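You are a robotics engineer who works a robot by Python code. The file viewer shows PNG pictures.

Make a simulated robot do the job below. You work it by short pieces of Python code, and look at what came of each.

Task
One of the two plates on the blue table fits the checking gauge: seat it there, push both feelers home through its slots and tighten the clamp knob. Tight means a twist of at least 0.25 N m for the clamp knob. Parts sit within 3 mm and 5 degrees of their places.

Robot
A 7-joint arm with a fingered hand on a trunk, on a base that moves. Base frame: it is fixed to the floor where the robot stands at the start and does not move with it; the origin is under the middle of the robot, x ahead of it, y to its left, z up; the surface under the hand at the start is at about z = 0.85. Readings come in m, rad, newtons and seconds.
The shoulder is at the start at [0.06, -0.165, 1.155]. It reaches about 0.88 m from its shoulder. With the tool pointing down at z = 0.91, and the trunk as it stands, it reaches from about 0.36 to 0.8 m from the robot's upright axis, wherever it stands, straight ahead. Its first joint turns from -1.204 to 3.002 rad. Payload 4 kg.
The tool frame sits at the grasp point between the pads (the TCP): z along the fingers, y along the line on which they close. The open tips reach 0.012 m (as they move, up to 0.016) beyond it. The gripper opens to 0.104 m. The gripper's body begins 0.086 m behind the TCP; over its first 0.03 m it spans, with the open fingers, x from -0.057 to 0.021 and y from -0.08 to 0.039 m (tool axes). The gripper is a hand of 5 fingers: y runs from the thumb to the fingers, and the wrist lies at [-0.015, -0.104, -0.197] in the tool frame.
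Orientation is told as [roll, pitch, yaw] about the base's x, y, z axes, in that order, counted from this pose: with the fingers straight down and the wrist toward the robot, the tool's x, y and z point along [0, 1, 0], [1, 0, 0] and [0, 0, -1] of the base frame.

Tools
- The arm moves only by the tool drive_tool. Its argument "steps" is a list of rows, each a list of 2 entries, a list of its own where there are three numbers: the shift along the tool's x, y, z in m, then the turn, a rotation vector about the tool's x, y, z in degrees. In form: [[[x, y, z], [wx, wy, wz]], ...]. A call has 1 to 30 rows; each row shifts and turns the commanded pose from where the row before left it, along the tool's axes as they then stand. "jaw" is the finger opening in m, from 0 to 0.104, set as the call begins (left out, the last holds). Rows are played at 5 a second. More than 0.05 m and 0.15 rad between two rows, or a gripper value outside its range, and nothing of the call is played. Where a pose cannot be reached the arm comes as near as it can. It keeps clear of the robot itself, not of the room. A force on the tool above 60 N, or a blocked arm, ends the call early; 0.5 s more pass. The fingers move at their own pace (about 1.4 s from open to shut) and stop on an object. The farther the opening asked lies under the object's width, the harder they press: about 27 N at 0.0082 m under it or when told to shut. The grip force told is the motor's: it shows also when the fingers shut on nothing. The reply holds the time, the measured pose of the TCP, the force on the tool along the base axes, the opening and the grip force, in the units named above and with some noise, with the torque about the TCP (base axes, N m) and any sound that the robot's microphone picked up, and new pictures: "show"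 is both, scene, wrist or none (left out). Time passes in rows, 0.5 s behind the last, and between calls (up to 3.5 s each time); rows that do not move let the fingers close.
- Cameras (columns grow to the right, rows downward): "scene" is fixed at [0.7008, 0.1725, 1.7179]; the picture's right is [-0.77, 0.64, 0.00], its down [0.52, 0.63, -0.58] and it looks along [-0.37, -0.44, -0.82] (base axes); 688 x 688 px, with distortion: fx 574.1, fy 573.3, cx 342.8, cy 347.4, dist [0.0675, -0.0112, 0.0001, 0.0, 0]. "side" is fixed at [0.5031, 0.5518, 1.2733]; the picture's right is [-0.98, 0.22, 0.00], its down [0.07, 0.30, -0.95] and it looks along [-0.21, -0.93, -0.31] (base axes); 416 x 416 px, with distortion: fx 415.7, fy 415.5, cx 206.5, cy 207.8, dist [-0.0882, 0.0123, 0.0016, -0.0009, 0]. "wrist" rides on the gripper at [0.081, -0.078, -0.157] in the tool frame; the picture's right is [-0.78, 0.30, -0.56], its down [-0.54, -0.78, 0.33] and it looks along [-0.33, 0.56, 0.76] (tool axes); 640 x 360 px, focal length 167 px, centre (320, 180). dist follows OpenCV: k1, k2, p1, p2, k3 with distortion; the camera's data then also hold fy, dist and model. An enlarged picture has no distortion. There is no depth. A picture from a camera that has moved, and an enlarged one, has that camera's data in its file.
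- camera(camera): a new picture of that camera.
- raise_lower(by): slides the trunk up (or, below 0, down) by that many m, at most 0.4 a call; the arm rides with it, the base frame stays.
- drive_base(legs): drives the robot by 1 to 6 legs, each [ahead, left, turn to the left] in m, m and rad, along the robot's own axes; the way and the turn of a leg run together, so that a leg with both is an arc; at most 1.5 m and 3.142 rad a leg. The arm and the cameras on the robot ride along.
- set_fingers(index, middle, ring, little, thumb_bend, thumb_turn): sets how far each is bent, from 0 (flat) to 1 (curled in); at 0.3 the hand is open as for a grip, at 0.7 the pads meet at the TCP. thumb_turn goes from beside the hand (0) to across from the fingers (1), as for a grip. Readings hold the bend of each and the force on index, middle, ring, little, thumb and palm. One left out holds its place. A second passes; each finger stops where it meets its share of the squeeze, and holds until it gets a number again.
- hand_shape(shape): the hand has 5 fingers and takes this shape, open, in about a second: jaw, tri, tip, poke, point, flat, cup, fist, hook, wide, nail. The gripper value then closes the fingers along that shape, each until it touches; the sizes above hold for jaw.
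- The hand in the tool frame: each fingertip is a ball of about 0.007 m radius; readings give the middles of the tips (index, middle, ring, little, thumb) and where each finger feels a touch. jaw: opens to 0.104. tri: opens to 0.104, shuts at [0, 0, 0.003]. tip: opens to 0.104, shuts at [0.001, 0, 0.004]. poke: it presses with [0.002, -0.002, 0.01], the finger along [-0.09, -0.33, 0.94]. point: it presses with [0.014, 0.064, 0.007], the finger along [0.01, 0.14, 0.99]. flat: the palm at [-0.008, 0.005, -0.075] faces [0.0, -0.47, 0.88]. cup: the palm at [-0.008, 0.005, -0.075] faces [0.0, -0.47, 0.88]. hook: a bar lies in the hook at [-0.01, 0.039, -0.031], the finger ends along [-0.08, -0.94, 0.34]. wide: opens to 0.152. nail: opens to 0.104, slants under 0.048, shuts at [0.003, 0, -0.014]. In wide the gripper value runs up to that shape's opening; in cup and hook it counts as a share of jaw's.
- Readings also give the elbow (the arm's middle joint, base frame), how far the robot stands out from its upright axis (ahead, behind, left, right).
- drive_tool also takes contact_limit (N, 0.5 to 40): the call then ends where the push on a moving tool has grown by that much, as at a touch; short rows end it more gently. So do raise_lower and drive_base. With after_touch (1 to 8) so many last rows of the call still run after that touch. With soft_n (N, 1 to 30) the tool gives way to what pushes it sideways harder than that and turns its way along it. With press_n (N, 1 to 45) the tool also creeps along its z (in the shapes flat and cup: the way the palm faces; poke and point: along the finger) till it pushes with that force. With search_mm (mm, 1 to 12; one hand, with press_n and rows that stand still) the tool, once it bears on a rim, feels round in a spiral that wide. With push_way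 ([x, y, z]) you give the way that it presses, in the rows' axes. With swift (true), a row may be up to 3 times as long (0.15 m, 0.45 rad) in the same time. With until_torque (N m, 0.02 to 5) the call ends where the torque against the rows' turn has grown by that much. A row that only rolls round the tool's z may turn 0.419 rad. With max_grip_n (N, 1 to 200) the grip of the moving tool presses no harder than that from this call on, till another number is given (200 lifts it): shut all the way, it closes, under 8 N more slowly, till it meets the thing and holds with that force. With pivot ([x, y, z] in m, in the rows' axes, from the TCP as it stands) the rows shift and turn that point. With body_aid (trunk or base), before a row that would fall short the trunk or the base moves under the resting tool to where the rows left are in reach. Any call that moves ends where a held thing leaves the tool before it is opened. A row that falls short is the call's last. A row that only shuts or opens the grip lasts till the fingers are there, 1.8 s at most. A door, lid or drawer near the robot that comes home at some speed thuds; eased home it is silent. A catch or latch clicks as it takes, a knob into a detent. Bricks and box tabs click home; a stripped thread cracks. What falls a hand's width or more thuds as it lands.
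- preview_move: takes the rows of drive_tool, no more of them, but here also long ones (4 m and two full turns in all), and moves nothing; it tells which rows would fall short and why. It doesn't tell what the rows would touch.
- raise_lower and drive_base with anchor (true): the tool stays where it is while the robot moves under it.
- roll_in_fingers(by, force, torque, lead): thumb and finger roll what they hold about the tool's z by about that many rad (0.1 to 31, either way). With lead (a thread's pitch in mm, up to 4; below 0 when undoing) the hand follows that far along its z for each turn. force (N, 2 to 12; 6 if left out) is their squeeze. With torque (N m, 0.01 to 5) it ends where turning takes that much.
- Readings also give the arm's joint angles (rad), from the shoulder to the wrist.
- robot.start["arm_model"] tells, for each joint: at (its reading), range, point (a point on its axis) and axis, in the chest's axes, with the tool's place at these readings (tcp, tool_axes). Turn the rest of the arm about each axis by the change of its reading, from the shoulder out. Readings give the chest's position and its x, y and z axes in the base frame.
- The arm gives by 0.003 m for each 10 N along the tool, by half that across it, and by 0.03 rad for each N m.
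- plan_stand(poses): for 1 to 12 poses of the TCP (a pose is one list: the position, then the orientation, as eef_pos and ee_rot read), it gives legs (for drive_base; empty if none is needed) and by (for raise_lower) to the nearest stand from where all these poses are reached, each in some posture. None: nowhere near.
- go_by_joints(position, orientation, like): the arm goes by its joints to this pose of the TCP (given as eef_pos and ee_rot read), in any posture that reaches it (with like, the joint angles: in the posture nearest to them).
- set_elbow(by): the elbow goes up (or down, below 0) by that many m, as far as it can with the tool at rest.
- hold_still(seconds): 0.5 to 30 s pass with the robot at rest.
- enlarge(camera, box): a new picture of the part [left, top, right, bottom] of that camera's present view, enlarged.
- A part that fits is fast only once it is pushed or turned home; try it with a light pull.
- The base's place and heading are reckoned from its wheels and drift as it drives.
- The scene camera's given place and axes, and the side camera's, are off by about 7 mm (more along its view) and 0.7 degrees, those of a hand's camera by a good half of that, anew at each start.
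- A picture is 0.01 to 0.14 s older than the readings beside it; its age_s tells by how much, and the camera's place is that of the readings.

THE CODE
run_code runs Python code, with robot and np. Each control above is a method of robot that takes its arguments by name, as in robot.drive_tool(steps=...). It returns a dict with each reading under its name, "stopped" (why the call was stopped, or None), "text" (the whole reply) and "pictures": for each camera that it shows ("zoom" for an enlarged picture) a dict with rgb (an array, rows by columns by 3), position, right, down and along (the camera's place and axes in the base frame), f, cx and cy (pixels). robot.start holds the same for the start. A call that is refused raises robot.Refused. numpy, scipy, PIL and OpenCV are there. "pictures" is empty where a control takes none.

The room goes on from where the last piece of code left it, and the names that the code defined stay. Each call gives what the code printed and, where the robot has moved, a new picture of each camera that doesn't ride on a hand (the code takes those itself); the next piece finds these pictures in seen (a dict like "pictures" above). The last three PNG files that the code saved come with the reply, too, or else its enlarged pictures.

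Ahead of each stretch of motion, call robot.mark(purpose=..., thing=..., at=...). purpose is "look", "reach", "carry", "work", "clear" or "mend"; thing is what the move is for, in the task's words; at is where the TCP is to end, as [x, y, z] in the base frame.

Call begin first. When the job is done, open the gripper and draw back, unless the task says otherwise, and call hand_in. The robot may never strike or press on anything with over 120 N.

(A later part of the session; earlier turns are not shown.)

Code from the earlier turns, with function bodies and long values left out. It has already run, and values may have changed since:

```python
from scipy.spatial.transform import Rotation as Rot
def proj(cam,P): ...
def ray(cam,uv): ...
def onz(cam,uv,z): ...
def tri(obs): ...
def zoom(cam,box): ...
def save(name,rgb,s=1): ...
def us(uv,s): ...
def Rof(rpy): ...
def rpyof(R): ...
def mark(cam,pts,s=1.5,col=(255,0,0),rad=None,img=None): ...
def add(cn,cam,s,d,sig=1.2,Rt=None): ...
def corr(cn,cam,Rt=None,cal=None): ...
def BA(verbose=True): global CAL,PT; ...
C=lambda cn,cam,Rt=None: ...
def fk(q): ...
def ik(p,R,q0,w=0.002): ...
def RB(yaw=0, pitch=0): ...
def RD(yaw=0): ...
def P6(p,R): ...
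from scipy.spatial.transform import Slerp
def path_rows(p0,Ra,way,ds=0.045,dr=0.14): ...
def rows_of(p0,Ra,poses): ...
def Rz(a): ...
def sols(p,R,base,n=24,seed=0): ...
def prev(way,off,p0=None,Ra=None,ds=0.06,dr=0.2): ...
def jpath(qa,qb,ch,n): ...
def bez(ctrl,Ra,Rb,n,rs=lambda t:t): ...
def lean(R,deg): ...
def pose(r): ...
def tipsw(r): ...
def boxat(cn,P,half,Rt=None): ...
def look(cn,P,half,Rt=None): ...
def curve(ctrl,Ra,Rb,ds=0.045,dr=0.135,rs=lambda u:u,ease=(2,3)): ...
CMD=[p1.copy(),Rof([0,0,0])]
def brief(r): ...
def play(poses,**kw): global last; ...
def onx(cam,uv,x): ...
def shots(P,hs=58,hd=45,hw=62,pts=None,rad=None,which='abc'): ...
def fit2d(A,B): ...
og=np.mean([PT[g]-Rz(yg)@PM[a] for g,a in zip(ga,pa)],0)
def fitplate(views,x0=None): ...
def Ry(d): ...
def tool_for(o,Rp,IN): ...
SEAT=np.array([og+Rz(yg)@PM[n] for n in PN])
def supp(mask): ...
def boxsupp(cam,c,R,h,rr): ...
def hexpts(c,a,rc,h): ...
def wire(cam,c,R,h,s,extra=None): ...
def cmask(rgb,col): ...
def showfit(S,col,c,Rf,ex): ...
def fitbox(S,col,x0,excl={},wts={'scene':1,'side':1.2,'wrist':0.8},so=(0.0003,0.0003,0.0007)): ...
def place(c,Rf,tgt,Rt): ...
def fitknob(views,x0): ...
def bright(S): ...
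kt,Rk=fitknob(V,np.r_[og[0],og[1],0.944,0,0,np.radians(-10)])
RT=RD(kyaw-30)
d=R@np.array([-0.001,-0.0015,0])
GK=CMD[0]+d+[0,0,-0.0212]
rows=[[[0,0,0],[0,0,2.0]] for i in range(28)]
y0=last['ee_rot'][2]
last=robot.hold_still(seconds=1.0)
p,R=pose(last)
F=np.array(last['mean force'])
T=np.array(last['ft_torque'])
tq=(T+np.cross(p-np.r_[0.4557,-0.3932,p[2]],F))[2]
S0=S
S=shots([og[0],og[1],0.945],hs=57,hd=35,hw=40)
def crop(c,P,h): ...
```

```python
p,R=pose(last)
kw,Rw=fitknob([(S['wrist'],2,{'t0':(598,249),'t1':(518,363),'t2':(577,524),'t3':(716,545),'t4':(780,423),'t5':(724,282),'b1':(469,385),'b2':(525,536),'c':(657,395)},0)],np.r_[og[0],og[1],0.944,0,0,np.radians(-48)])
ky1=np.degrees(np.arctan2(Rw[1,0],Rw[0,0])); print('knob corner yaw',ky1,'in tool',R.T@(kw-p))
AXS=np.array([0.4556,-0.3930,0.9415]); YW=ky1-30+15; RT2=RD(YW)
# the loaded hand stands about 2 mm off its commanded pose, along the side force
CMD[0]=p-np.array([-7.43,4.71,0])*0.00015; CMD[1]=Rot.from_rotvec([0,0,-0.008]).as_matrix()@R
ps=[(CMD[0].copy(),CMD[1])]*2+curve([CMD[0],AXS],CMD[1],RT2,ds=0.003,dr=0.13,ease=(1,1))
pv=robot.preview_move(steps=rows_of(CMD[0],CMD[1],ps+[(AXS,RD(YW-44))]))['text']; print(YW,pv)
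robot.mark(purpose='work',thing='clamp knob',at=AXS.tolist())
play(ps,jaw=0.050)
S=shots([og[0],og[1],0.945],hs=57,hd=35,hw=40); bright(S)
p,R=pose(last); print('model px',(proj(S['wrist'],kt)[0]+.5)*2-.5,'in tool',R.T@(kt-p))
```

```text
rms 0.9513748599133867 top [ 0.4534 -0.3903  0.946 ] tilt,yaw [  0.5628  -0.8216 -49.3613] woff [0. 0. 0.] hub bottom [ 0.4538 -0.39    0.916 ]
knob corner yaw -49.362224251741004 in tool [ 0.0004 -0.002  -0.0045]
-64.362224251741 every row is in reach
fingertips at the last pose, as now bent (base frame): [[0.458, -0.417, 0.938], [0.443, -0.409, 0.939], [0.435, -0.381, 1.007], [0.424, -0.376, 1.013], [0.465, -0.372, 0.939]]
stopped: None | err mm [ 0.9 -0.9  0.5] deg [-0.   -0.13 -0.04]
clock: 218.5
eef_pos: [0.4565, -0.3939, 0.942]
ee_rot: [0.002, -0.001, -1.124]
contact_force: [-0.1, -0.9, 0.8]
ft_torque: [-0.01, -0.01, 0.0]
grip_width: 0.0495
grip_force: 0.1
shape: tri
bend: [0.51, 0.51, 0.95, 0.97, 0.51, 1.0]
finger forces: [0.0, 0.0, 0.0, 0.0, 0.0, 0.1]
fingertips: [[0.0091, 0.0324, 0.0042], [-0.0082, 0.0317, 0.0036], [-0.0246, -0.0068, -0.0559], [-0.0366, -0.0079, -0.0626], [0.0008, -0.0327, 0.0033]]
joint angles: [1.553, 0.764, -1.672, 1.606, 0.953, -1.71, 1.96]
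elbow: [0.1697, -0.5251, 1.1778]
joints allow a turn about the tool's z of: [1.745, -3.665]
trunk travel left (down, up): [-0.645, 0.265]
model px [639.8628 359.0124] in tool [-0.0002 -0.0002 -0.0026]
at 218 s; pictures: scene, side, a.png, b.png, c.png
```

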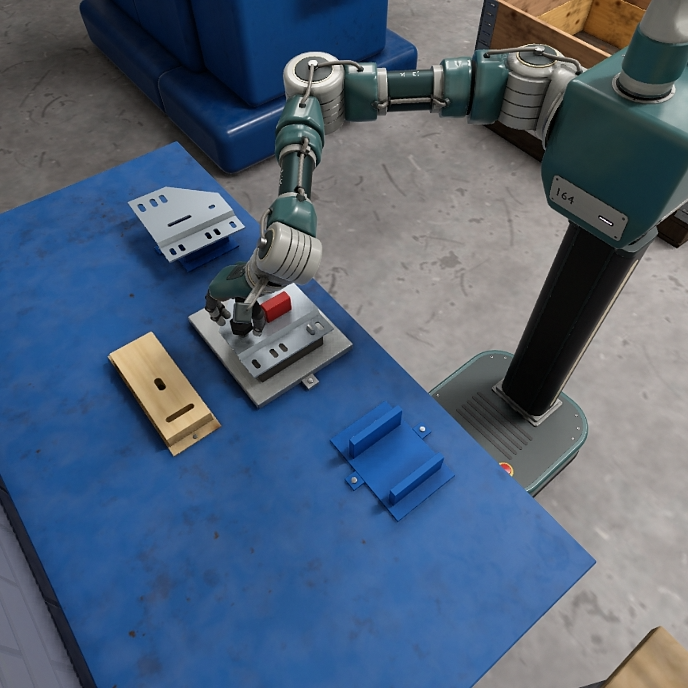

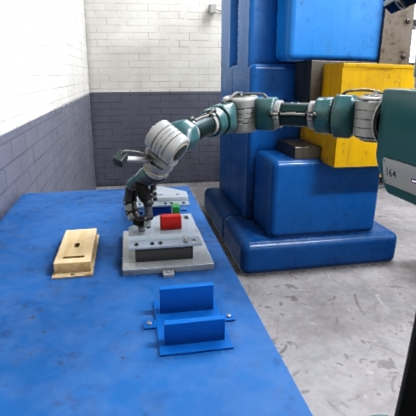

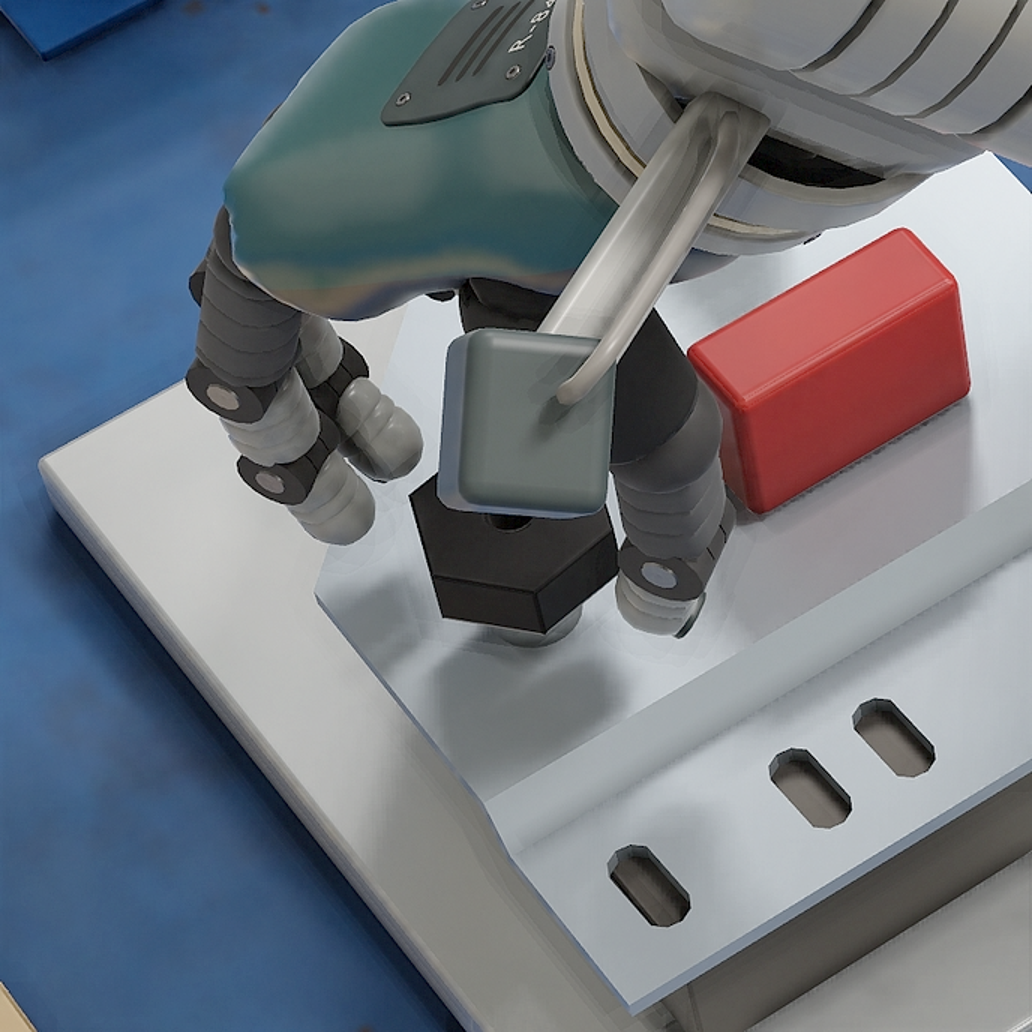

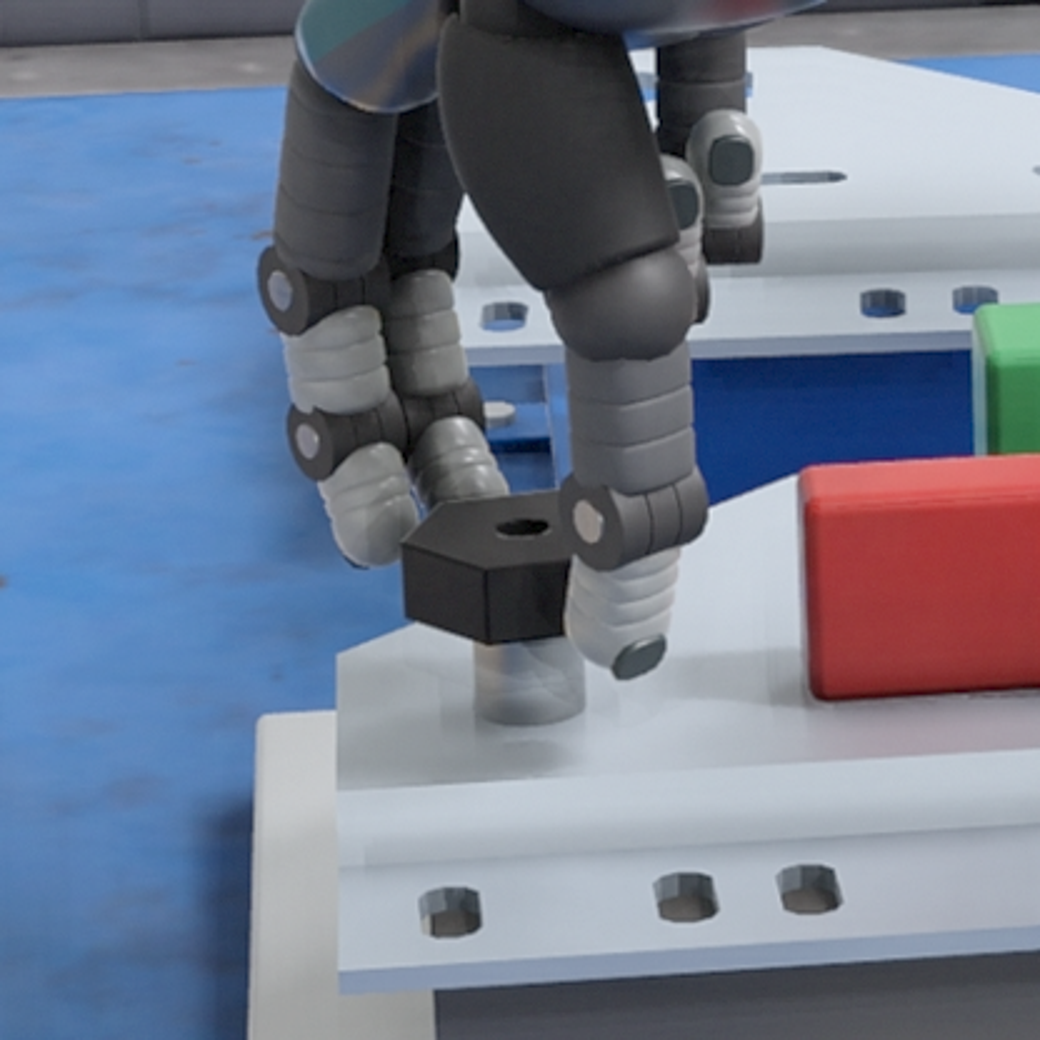

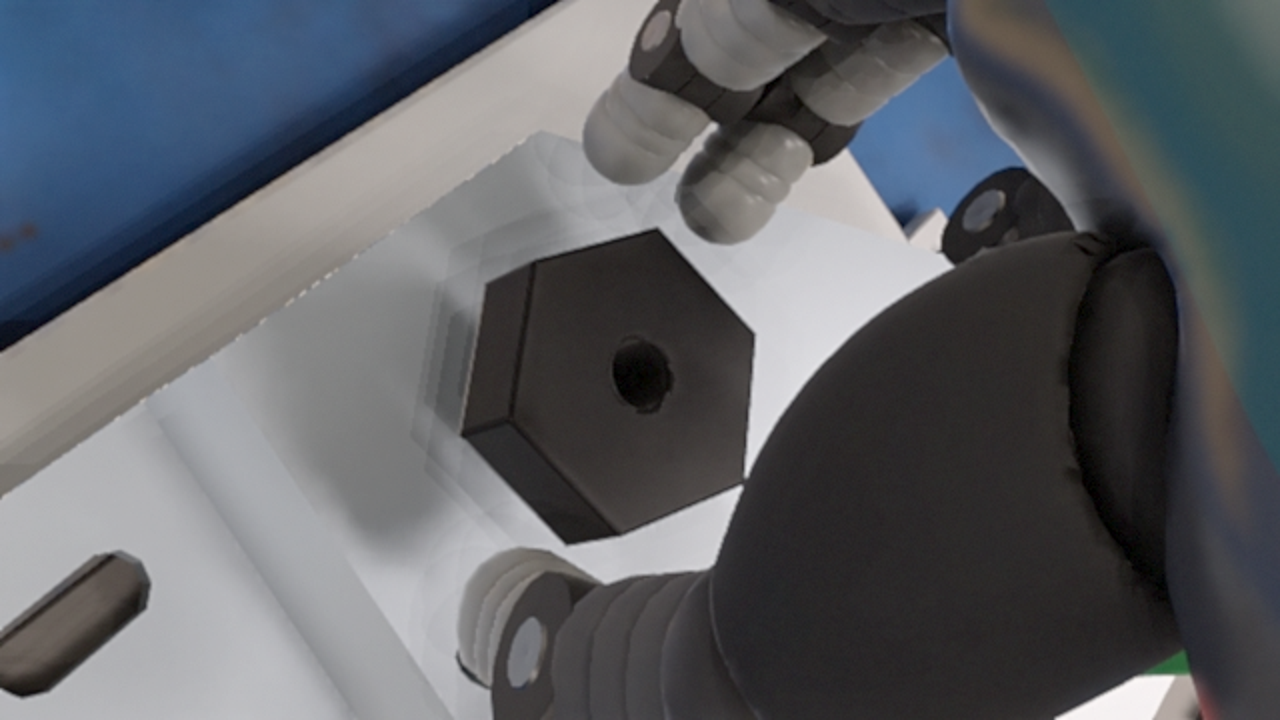

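```python
import inspect
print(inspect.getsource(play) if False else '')
print(CMD)
print({k:last[k] for k in last if k not in ('pictures','text')})
S=shots([0.4562,-0.3938,0.94],hs=50,hd=36,hw=62)
```

```text
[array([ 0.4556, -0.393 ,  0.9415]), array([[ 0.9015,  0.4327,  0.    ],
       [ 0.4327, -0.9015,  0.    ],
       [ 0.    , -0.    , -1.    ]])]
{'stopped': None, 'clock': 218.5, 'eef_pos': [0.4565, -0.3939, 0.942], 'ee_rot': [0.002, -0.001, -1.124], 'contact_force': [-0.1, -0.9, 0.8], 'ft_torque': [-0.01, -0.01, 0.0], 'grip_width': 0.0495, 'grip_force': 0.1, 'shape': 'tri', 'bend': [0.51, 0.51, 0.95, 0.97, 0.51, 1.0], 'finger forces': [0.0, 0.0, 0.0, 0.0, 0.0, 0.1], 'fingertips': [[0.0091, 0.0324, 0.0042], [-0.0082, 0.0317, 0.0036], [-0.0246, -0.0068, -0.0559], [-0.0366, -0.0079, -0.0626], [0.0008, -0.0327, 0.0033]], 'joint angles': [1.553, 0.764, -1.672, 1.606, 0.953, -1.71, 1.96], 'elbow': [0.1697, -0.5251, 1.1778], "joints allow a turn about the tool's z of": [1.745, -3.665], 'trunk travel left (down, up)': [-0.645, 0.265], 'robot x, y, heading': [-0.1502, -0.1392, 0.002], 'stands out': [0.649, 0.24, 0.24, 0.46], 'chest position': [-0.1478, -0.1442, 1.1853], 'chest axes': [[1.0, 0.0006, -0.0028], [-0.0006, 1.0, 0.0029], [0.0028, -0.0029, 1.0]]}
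at 218 s; pictures: a.png, b.png, c.png
```

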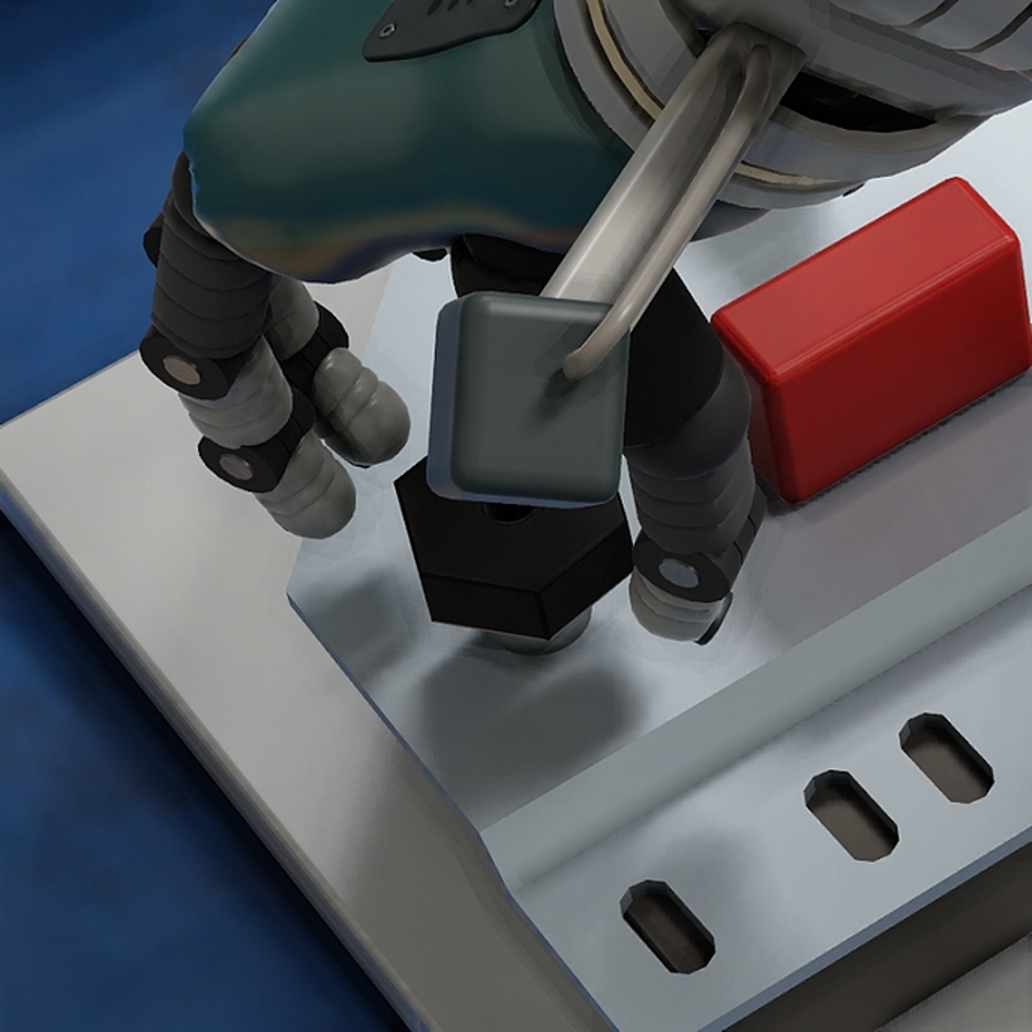

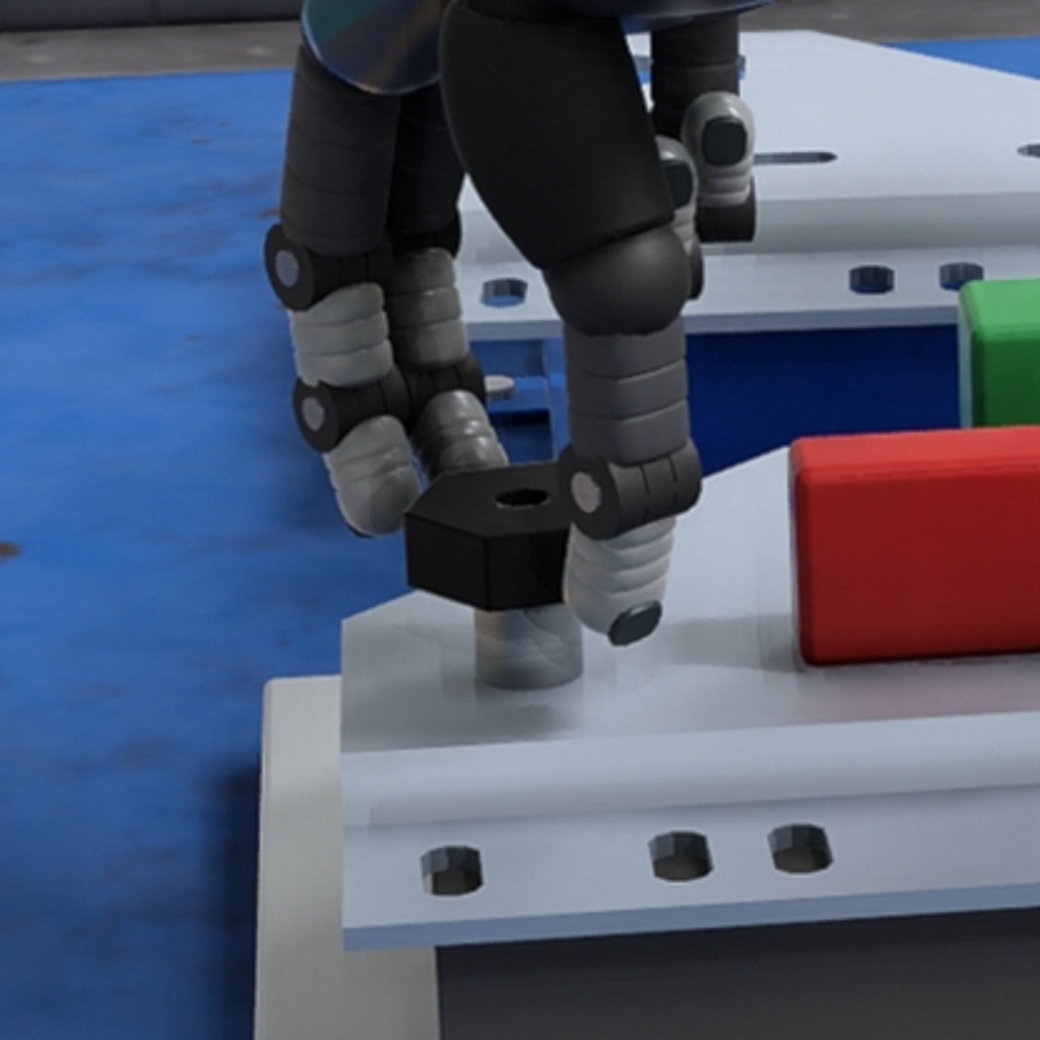

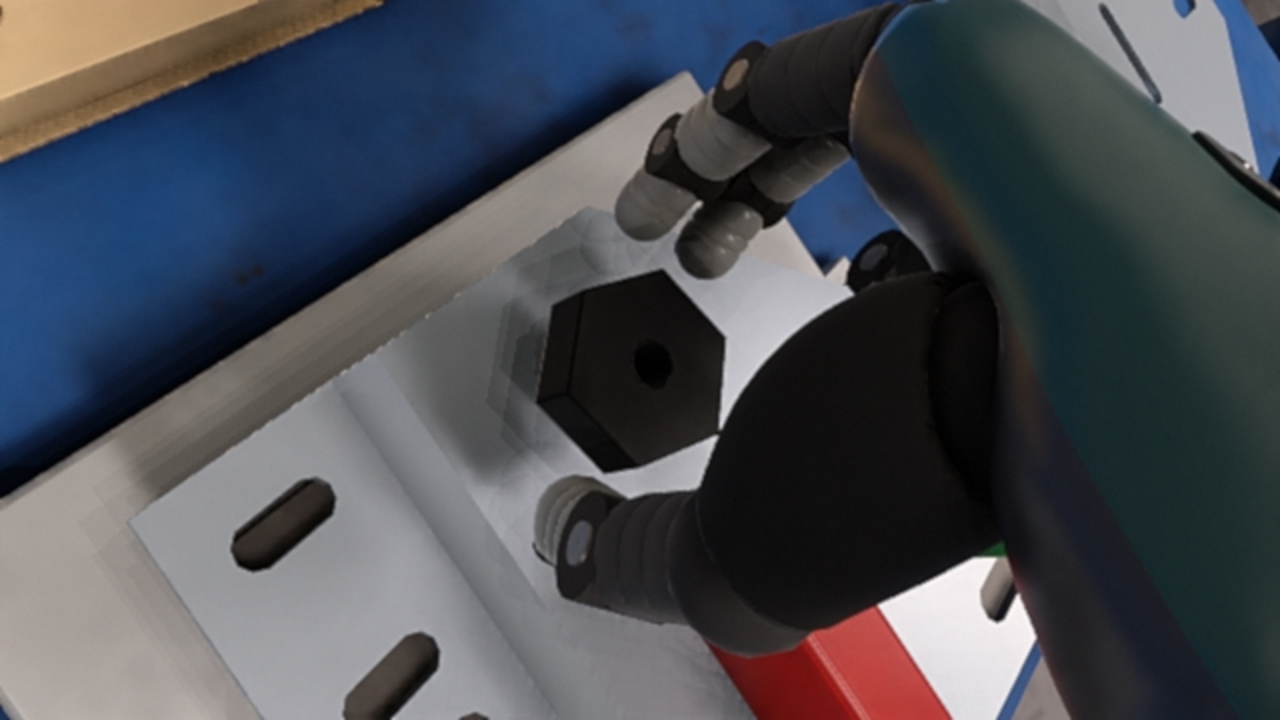

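```python
robot.mark(purpose='work',thing='clamp knob',at=[0.4562,-0.3936,0.942])
p1=CMD[0]+RT2@np.array([0,-0.0007,0])
play([(p1,RT2)],jaw=0.0)
print(last['text'])
```

```text
stopped: None | err mm [1.5 0.1 1. ] deg [ 0.1  -0.21 -0.15]
clock: 220.3
eef_pos: [0.4568, -0.3923, 0.9425]
ee_rot: [0.004, 0.0, -1.126]
contact_force: [0.0, 2.2, -0.2]
ft_torque: [0.03, -0.01, 0.0]
grip_width: 0.0277
grip_force: 24.3
shape: tri
bend: [0.6, 0.6, 1.0, 1.0, 0.56, 1.0]
finger forces: [12.4, 11.9, 0.0, 0.0, 24.2, 0.0]
fingertips: [[0.0078, 0.0198, 0.0045], [-0.0089, 0.021, 0.0036], [-0.0252, -0.0075, -0.0621], [-0.0363, -0.0066, -0.0679], [0.0009, -0.0249, 0.0031]]
touch: [[0.0067, 0.0157, 0.0042], [-0.0065, 0.0166, 0.0026], -, -, [-0.0001, -0.021, 0.0038]]
joint angles: [1.553, 0.764, -1.672, 1.607, 0.955, -1.712, 1.963]
elbow: [0.1692, -0.526, 1.1761]
joints allow a turn about the tool's z of: [1.571, -3.665]
trunk travel left (down, up): [-0.679, 0.231]
clock: 220.3
eef_pos: [0.4568, -0.3923, 0.9425]
ee_rot: [0.004, 0.0, -1.126]
contact_force: [0.0, 2.2, -0.2]
ft_torque: [0.03, -0.01, 0.0]
grip_width: 0.0277
grip_force: 24.3
shape: tri
bend: [0.6, 0.6, 1.0, 1.0, 0.56, 1.0]
finger forces: [12.4, 11.9, 0.0, 0.0, 24.2, 0.0]
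fingertips: [[0.0078, 0.0198, 0.0045], [-0.0089, 0.021, 0.0036], [-0.0252, -0.0075, -0.0621], [-0.0363, -0.0066, -0.0679], [0.0009, -0.0249, 0.0031]]
touch: [[0.0067, 0.0157, 0.0042], [-0.0065, 0.0166, 0.0026], -, -, [-0.0001, -0.021, 0.0038]]
joint angles: [1.553, 0.764, -1.672, 1.607, 0.955, -1.712, 1.963]
elbow: [0.1692, -0.526, 1.1761]
joints allow a turn about the tool's z of: [1.571, -3.665]
trunk travel left (down, up): [-0.679, 0.231]
robot x, y, heading: [-0.1502, -0.1392, 0.002]
stands out: [0.645, 0.24, 0.24, 0.46]
chest position: [-0.1476, -0.1437, 1.1854]
chest axes: [[1.0, 0.0008, -0.003], [-0.0008, 1.0, 0.0025], [0.003, -0.0025, 1.0]]
at 220 s; pictures: scene, side
```

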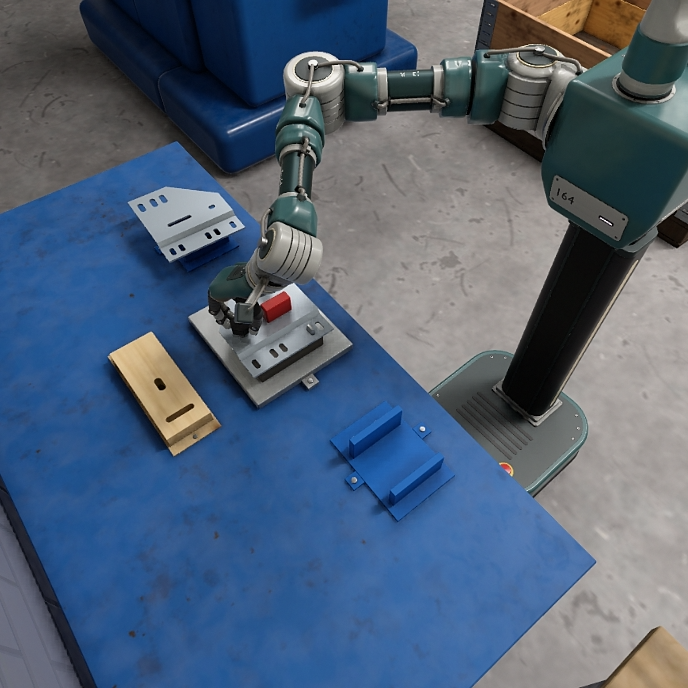

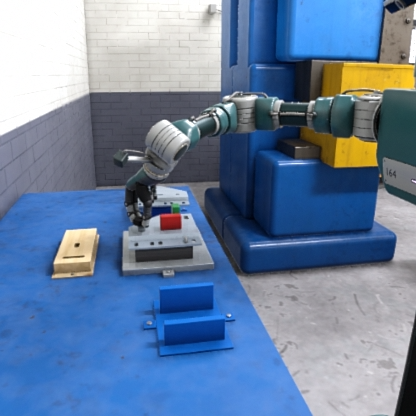

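```python
r=robot.drive_tool(steps=[[[0,0,0],[0,0,2.0]]]*22, until_torque=0.5)
last=r
print(r['text'])
S=shots([0.4562,-0.3938,0.94],hs=50,hd=36,hw=62)
```

```text
clock: 228.0
eef_pos: [0.4603, -0.3948, 0.9413]
ee_rot: [0.014, 0.001, -1.848]
contact_force: [4.0, -0.6, 0.2]
ft_torque: [-0.01, 0.0, 0.39]
grip_width: 0.0253
grip_force: 27.2
shape: tri
bend: [0.62, 0.59, 1.0, 1.0, 0.58, 1.0]
finger forces: [15.9, 12.8, 0.0, 0.0, 23.5, 0.0]
fingertips: [[0.0076, 0.0163, 0.003], [-0.0095, 0.0207, 0.0036], [-0.0253, -0.0037, -0.0649], [-0.037, -0.0067, -0.0698], [0.0005, -0.0246, 0.004]]
touch: [[0.0058, 0.0136, 0.0022], [-0.0077, 0.0167, 0.0039], -, -, [-0.0007, -0.0193, 0.0035]]
joint angles: [1.504, 0.567, -1.587, 1.244, 1.127, -2.016, 2.456]
elbow: [0.2033, -0.4685, 1.1643]
joints allow a turn about the tool's z of: [0.873, -4.538]
trunk travel left (down, up): [-0.679, 0.231]
robot x, y, heading: [-0.1502, -0.1392, 0.002]
stands out: [0.68, 0.24, 0.24, 0.402]
chest position: [-0.1462, -0.1442, 1.1847]
chest axes: [[1.0, 0.0006, -0.0042], [-0.0006, 1.0, 0.0026], [0.0042, -0.0026, 1.0]]
stopped in row 22: the torque grew by the amount asked; the commanded pose is now the measured one
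at 228 s; pictures: scene, side, a.png, b.png, c.png
```

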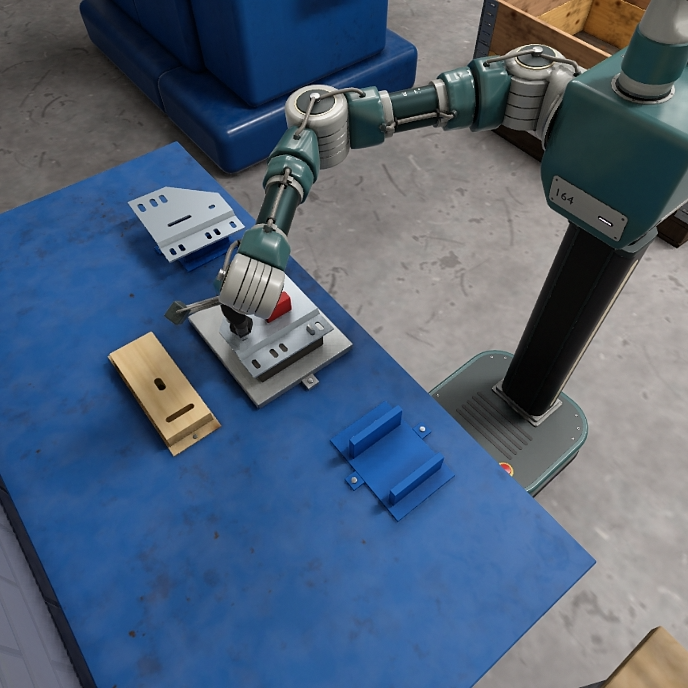

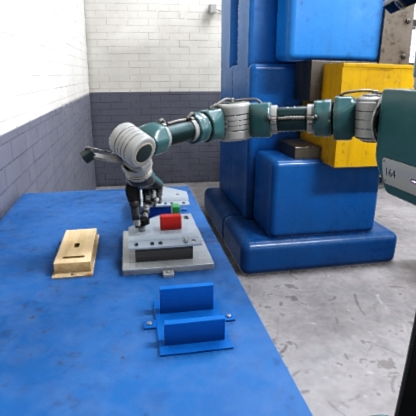

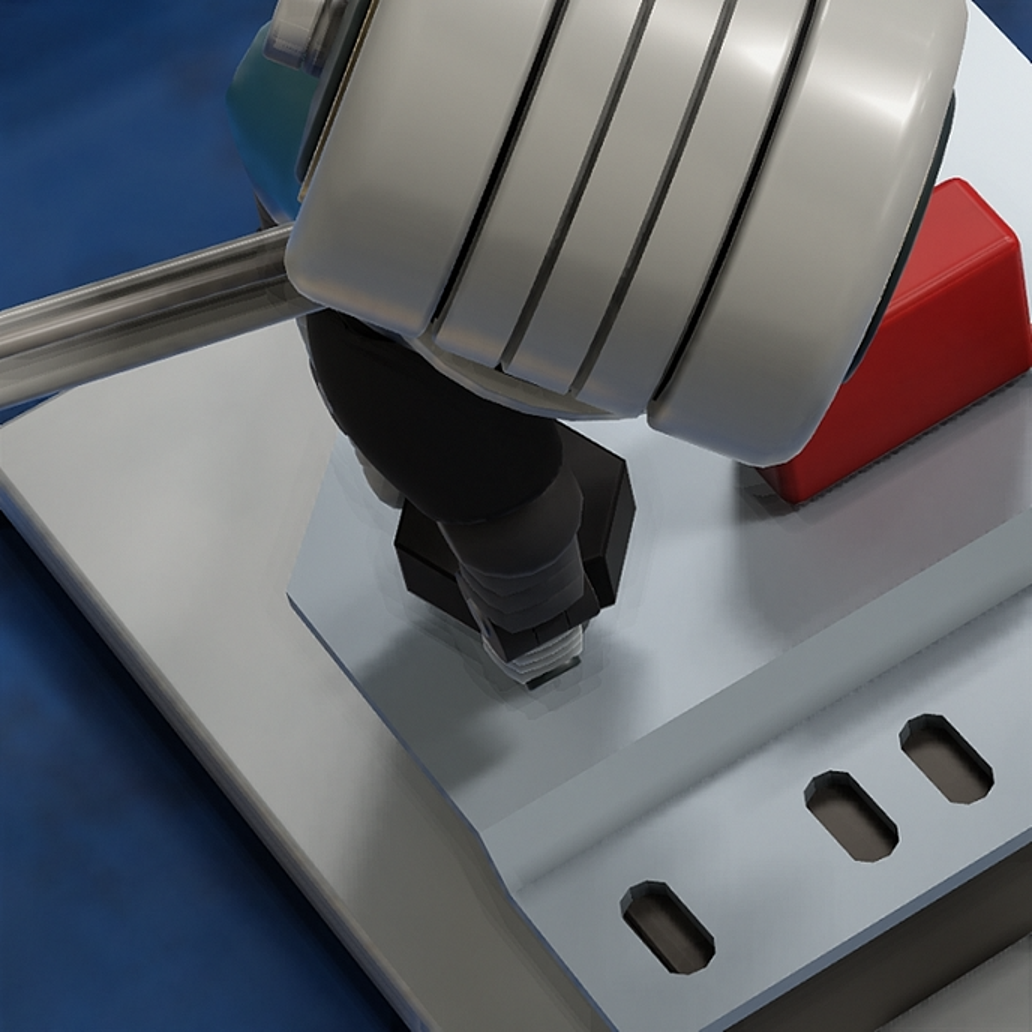

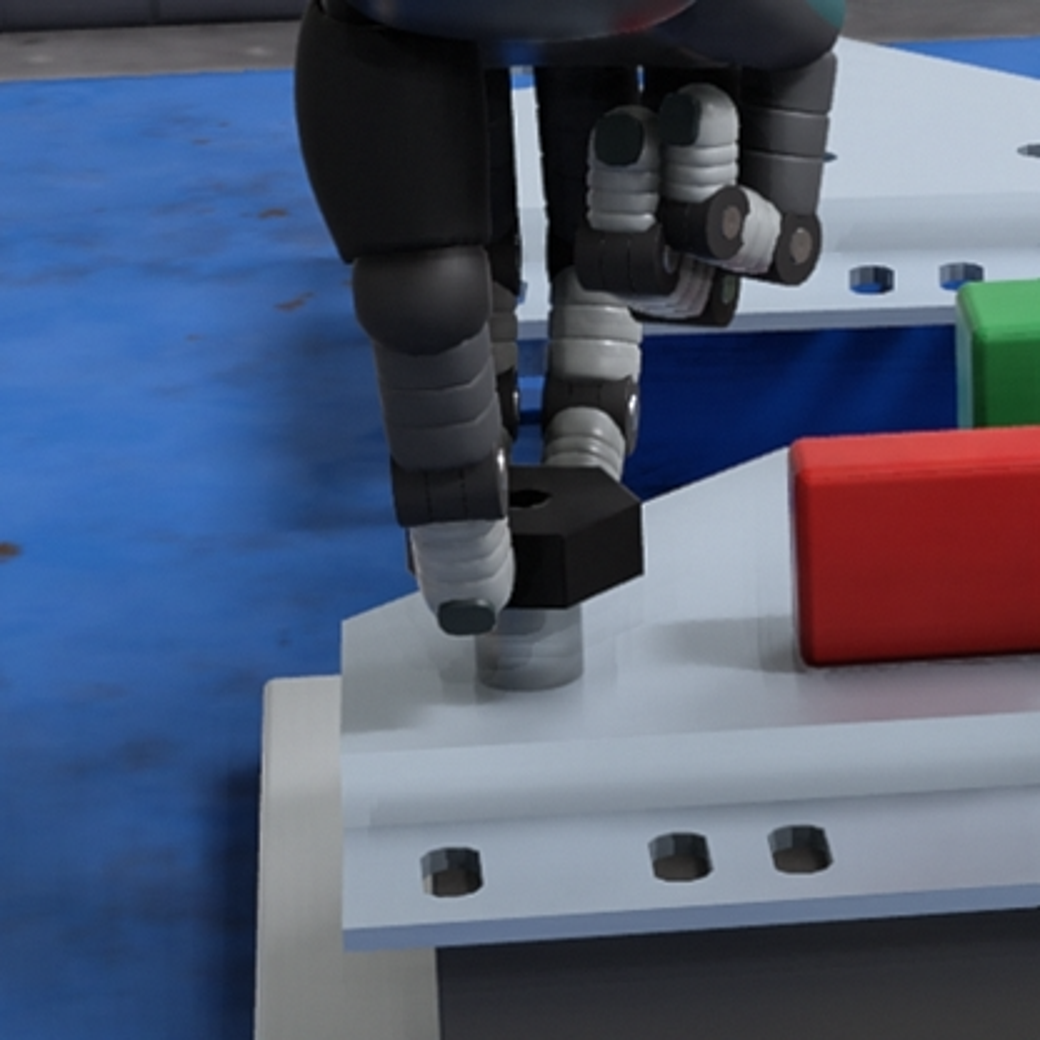

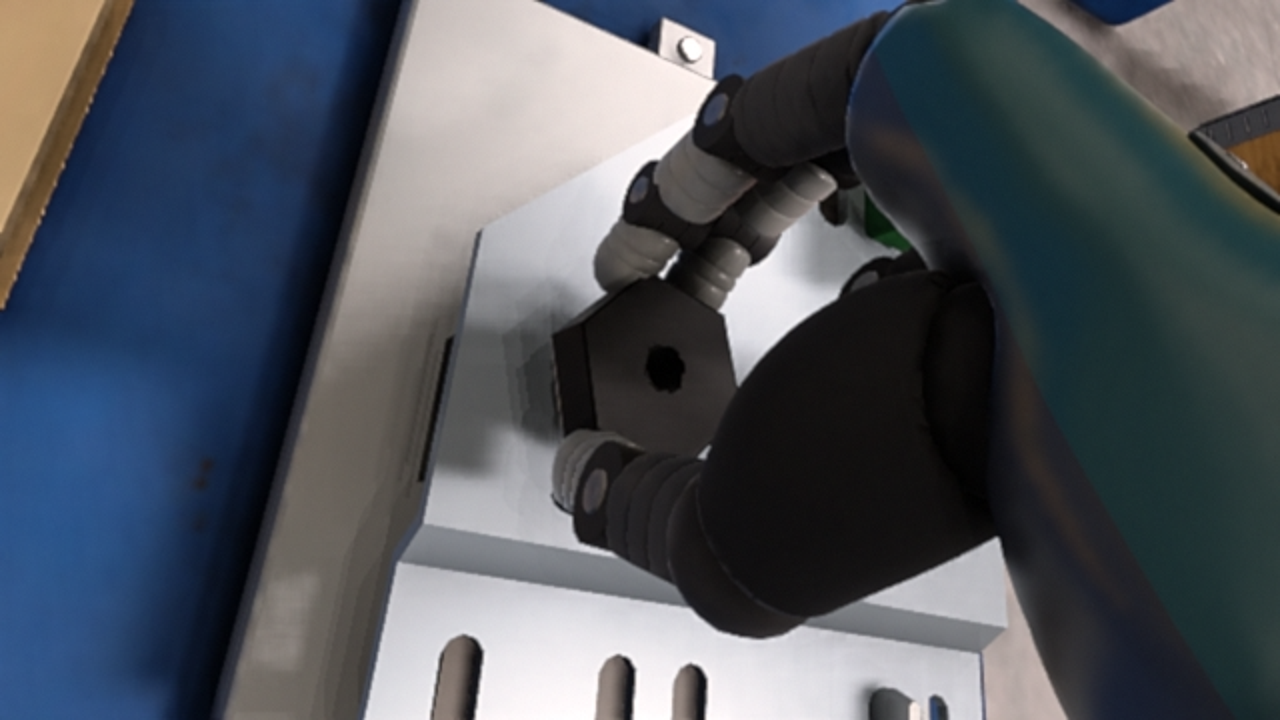

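```python
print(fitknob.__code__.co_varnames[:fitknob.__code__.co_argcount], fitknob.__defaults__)
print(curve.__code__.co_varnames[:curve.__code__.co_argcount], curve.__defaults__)
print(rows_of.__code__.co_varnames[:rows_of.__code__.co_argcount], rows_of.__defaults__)
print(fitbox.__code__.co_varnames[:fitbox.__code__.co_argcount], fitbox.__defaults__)
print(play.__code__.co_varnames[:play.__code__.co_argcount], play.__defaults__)
print(type(S), S.keys() if hasattr(S,'keys') else len(S))
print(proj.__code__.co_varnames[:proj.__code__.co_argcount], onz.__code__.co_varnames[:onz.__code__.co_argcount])
p,R=pose(last); print(p,R)
```

```text
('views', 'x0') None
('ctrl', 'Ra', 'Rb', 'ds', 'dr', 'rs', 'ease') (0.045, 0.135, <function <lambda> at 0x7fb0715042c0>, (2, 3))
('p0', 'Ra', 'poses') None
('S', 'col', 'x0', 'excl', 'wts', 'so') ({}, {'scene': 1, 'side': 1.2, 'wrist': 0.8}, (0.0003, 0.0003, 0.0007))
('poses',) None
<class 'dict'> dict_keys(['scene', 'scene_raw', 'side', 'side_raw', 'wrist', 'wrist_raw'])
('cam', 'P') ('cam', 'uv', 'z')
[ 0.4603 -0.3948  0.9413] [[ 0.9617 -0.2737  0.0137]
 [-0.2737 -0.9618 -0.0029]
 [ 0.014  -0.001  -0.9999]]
at 228 s; pictures: none, as the robot has not moved
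```

```python
c0=np.array([0.4562,-0.3938])
def ang(cam,uv,z=0.9446):
    P=onz(cam,np.array(uv,float),z); P=np.asarray(P).ravel()
    d=P[:2]-c0
    return round(float(np.degrees(np.arctan2(d[1],d[0]))),1), round(float(np.hypot(*d))*1e3,1)
for uv in [(625,459),(396,541),(604,558)]:
    print('scene',ang(S['scene'],np.array(uv)/1.5))
for uv in [(563,534),(641,503)]:
    print('side',ang(S['side'],np.array(uv)/2.5))
for uv in [(657,277),(724,315),(583,323)]:
    print('wrist',ang(S['wrist'],np.array(uv)/2))
# way out
p,R=pose(last)
up=[(p+np.array([0,0,0.006]),R),(p+np.array([0,0,0.018]),R),(p+np.array([0,0,0.034]),R)]
way=curve([p+[0,0,0.034],p+[0,0,0.10],np.array([0.42,-0.43,1.08])],R,RD(-50),ease=(1,3))
poses=[(p,R)]*2+up+way
for q,Q in poses: print(np.round(q,4), round(np.degrees(np.arctan2(Q[1,1],Q[0,1])),1))
print(robot.preview_move(steps=rows_of(p,R,poses))['text'])
```

```text
scene (165.6, 19.9)
scene (-15.6, 19.6)
scene (104.7, 20.1)
side (106.1, 19.7)
side (161.8, 20.3)
wrist (-89.6, 16.2)
wrist (-144.7, 21.0)
wrist (-10.2, 16.3)
[ 0.4603 -0.3948  0.9413] -105.9
[ 0.4603 -0.3948  0.9413] -105.9
[ 0.4603 -0.3948  0.9473] -105.9
[ 0.4603 -0.3948  0.9593] -105.9
[ 0.4603 -0.3948  0.9753] -105.9
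[ 0.4602 -0.3949  0.983 ] -102.4
[ 0.459  -0.3959  0.9982] -95.4
[ 0.4565 -0.3981  1.0131] -88.4
[ 0.4527 -0.4015  1.0276] -81.4
[ 0.4474 -0.406   1.0412] -74.4
[ 0.4409 -0.4118  1.0538] -67.5
[ 0.4332 -0.4185  1.0652] -60.5
[ 0.4268 -0.424   1.0729] -55.2
[ 0.4223 -0.428   1.0777] -51.7
[ 0.42 -0.43  1.08] -50.0
every row is in reach
fingertips at the last pose, as now bent (base frame): [[0.435, -0.437, 1.078], [0.424, -0.451, 1.077], [0.396, -0.442, 1.146], [0.385, -0.448, 1.151], [0.403, -0.41, 1.078]]
at 228 s; pictures: scene, side
```

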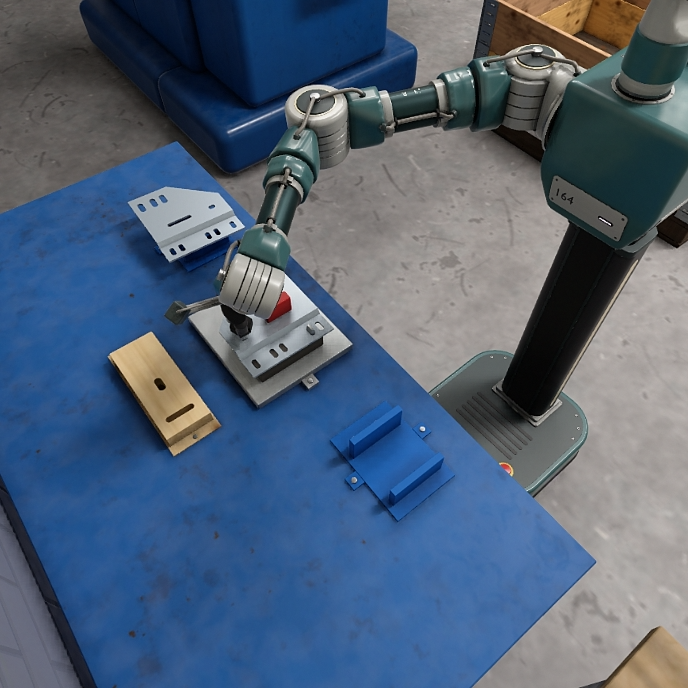

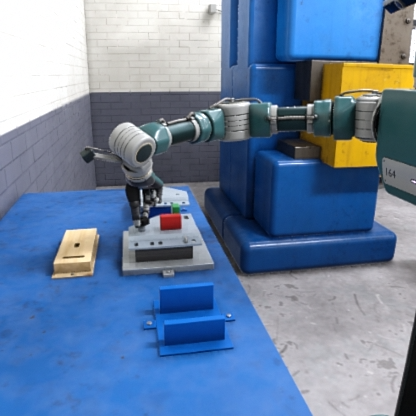

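```python
r=robot.camera(camera='wrist')
print({k:r[k] for k in r if k not in ('pictures',)})
if 'ft_torque' not in r:
    r=robot.hold_still(seconds=0.5); last=r
    print(r['text'])
```

```text
{'stopped': None, 'text': 'taken', 'taken': ''}
clock: 228.5
eef_pos: [0.4601, -0.3949, 0.9413]
ee_rot: [0.014, 0.001, -1.85]
contact_force: [2.6, 0.2, -1.1]
mean force: [3.29, -0.26, -0.12]
ft_torque: [0.02, 0.0, 0.34]
grip_width: 0.0252
grip_force: 26.5
shape: tri
bend: [0.62, 0.59, 1.0, 1.0, 0.56, 1.0]
finger forces: [15.6, 12.3, 0.1, 0.1, 23.1, 0.1]
fingertips: [[0.0081, 0.018, 0.0026], [-0.0095, 0.0207, 0.0036], [-0.0253, -0.0037, -0.0649], [-0.037, -0.0067, -0.0698], [0.0011, -0.0246, 0.0032]]
touch: [[0.0056, 0.014, 0.0034], [-0.0074, 0.0172, 0.004], -, -, [0.0004, -0.0194, 0.0034]]
joint angles: [1.504, 0.567, -1.587, 1.241, 1.127, -2.018, 2.456]
elbow: [0.2033, -0.4685, 1.1643]
trunk travel left (down, up): [-0.679, 0.231]
robot x, y, heading: [-0.1502, -0.1392, 0.002]
stands out: [0.68, 0.24, 0.24, 0.402]
chest position: [-0.1464, -0.1442, 1.1848]
chest axes: [[1.0, 0.0006, -0.004], [-0.0006, 1.0, 0.0025], [0.004, -0.0025, 1.0]]
at 229 s; pictures: scene, side
```

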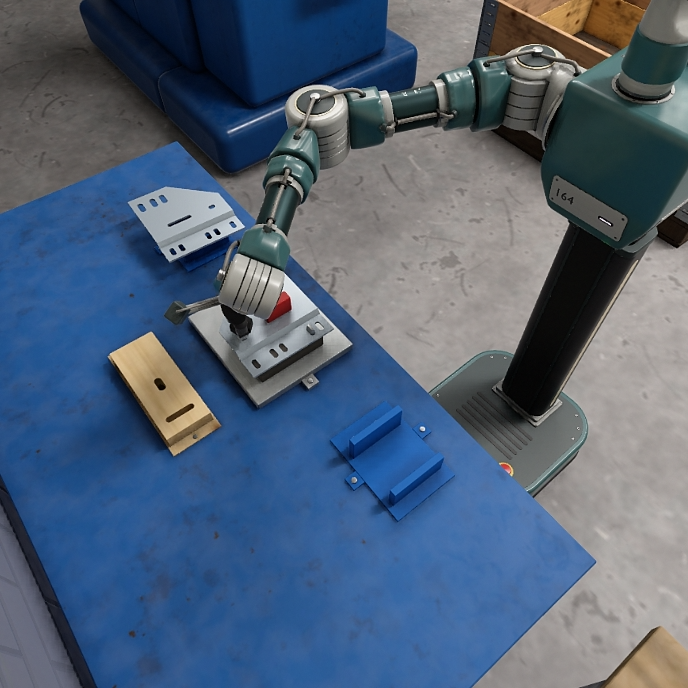

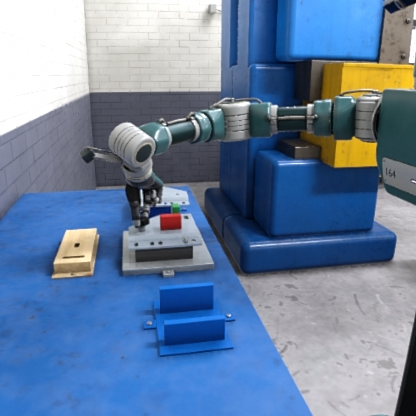

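```python
S_a=S
S=shots([0.4562,-0.3938,0.94],hs=50,hd=36,hw=62)
from PIL import Image
import cv2
def crop(s,k,box,z):
    im=np.asarray(s[k]['rgb'] if 'rgb' in s[k] else s[k+'_raw']['rgb'])
    c=im[box[1]:box[3],box[0]:box[2]].astype(float)
    c=np.clip((c/255)**0.5*255,0,255).astype(np.uint8)
    return cv2.resize(c,None,fx=z,fy=z,interpolation=cv2.INTER_CUBIC)
A=crop(S_a,'scene',(250,270,440,440),3); B=crop(S,'scene',(250,270,440,440),3)
C=crop(S_a,'side',(150,170,277,283),4.5); D=crop(S,'side',(150,170,277,283),4.5)
h=min(A.shape[0],C.shape[0]); w=min(A.shape[1],C.shape[1])
Image.fromarray(np.vstack([np.hstack([A[:h,:w],B[:h,:w]]),np.hstack([C[:h,:w],D[:h,:w]])])).save('a.png')
print(w,h)
```

```text
570 508
at 229 s; pictures: b.png, c.png, a.png
```

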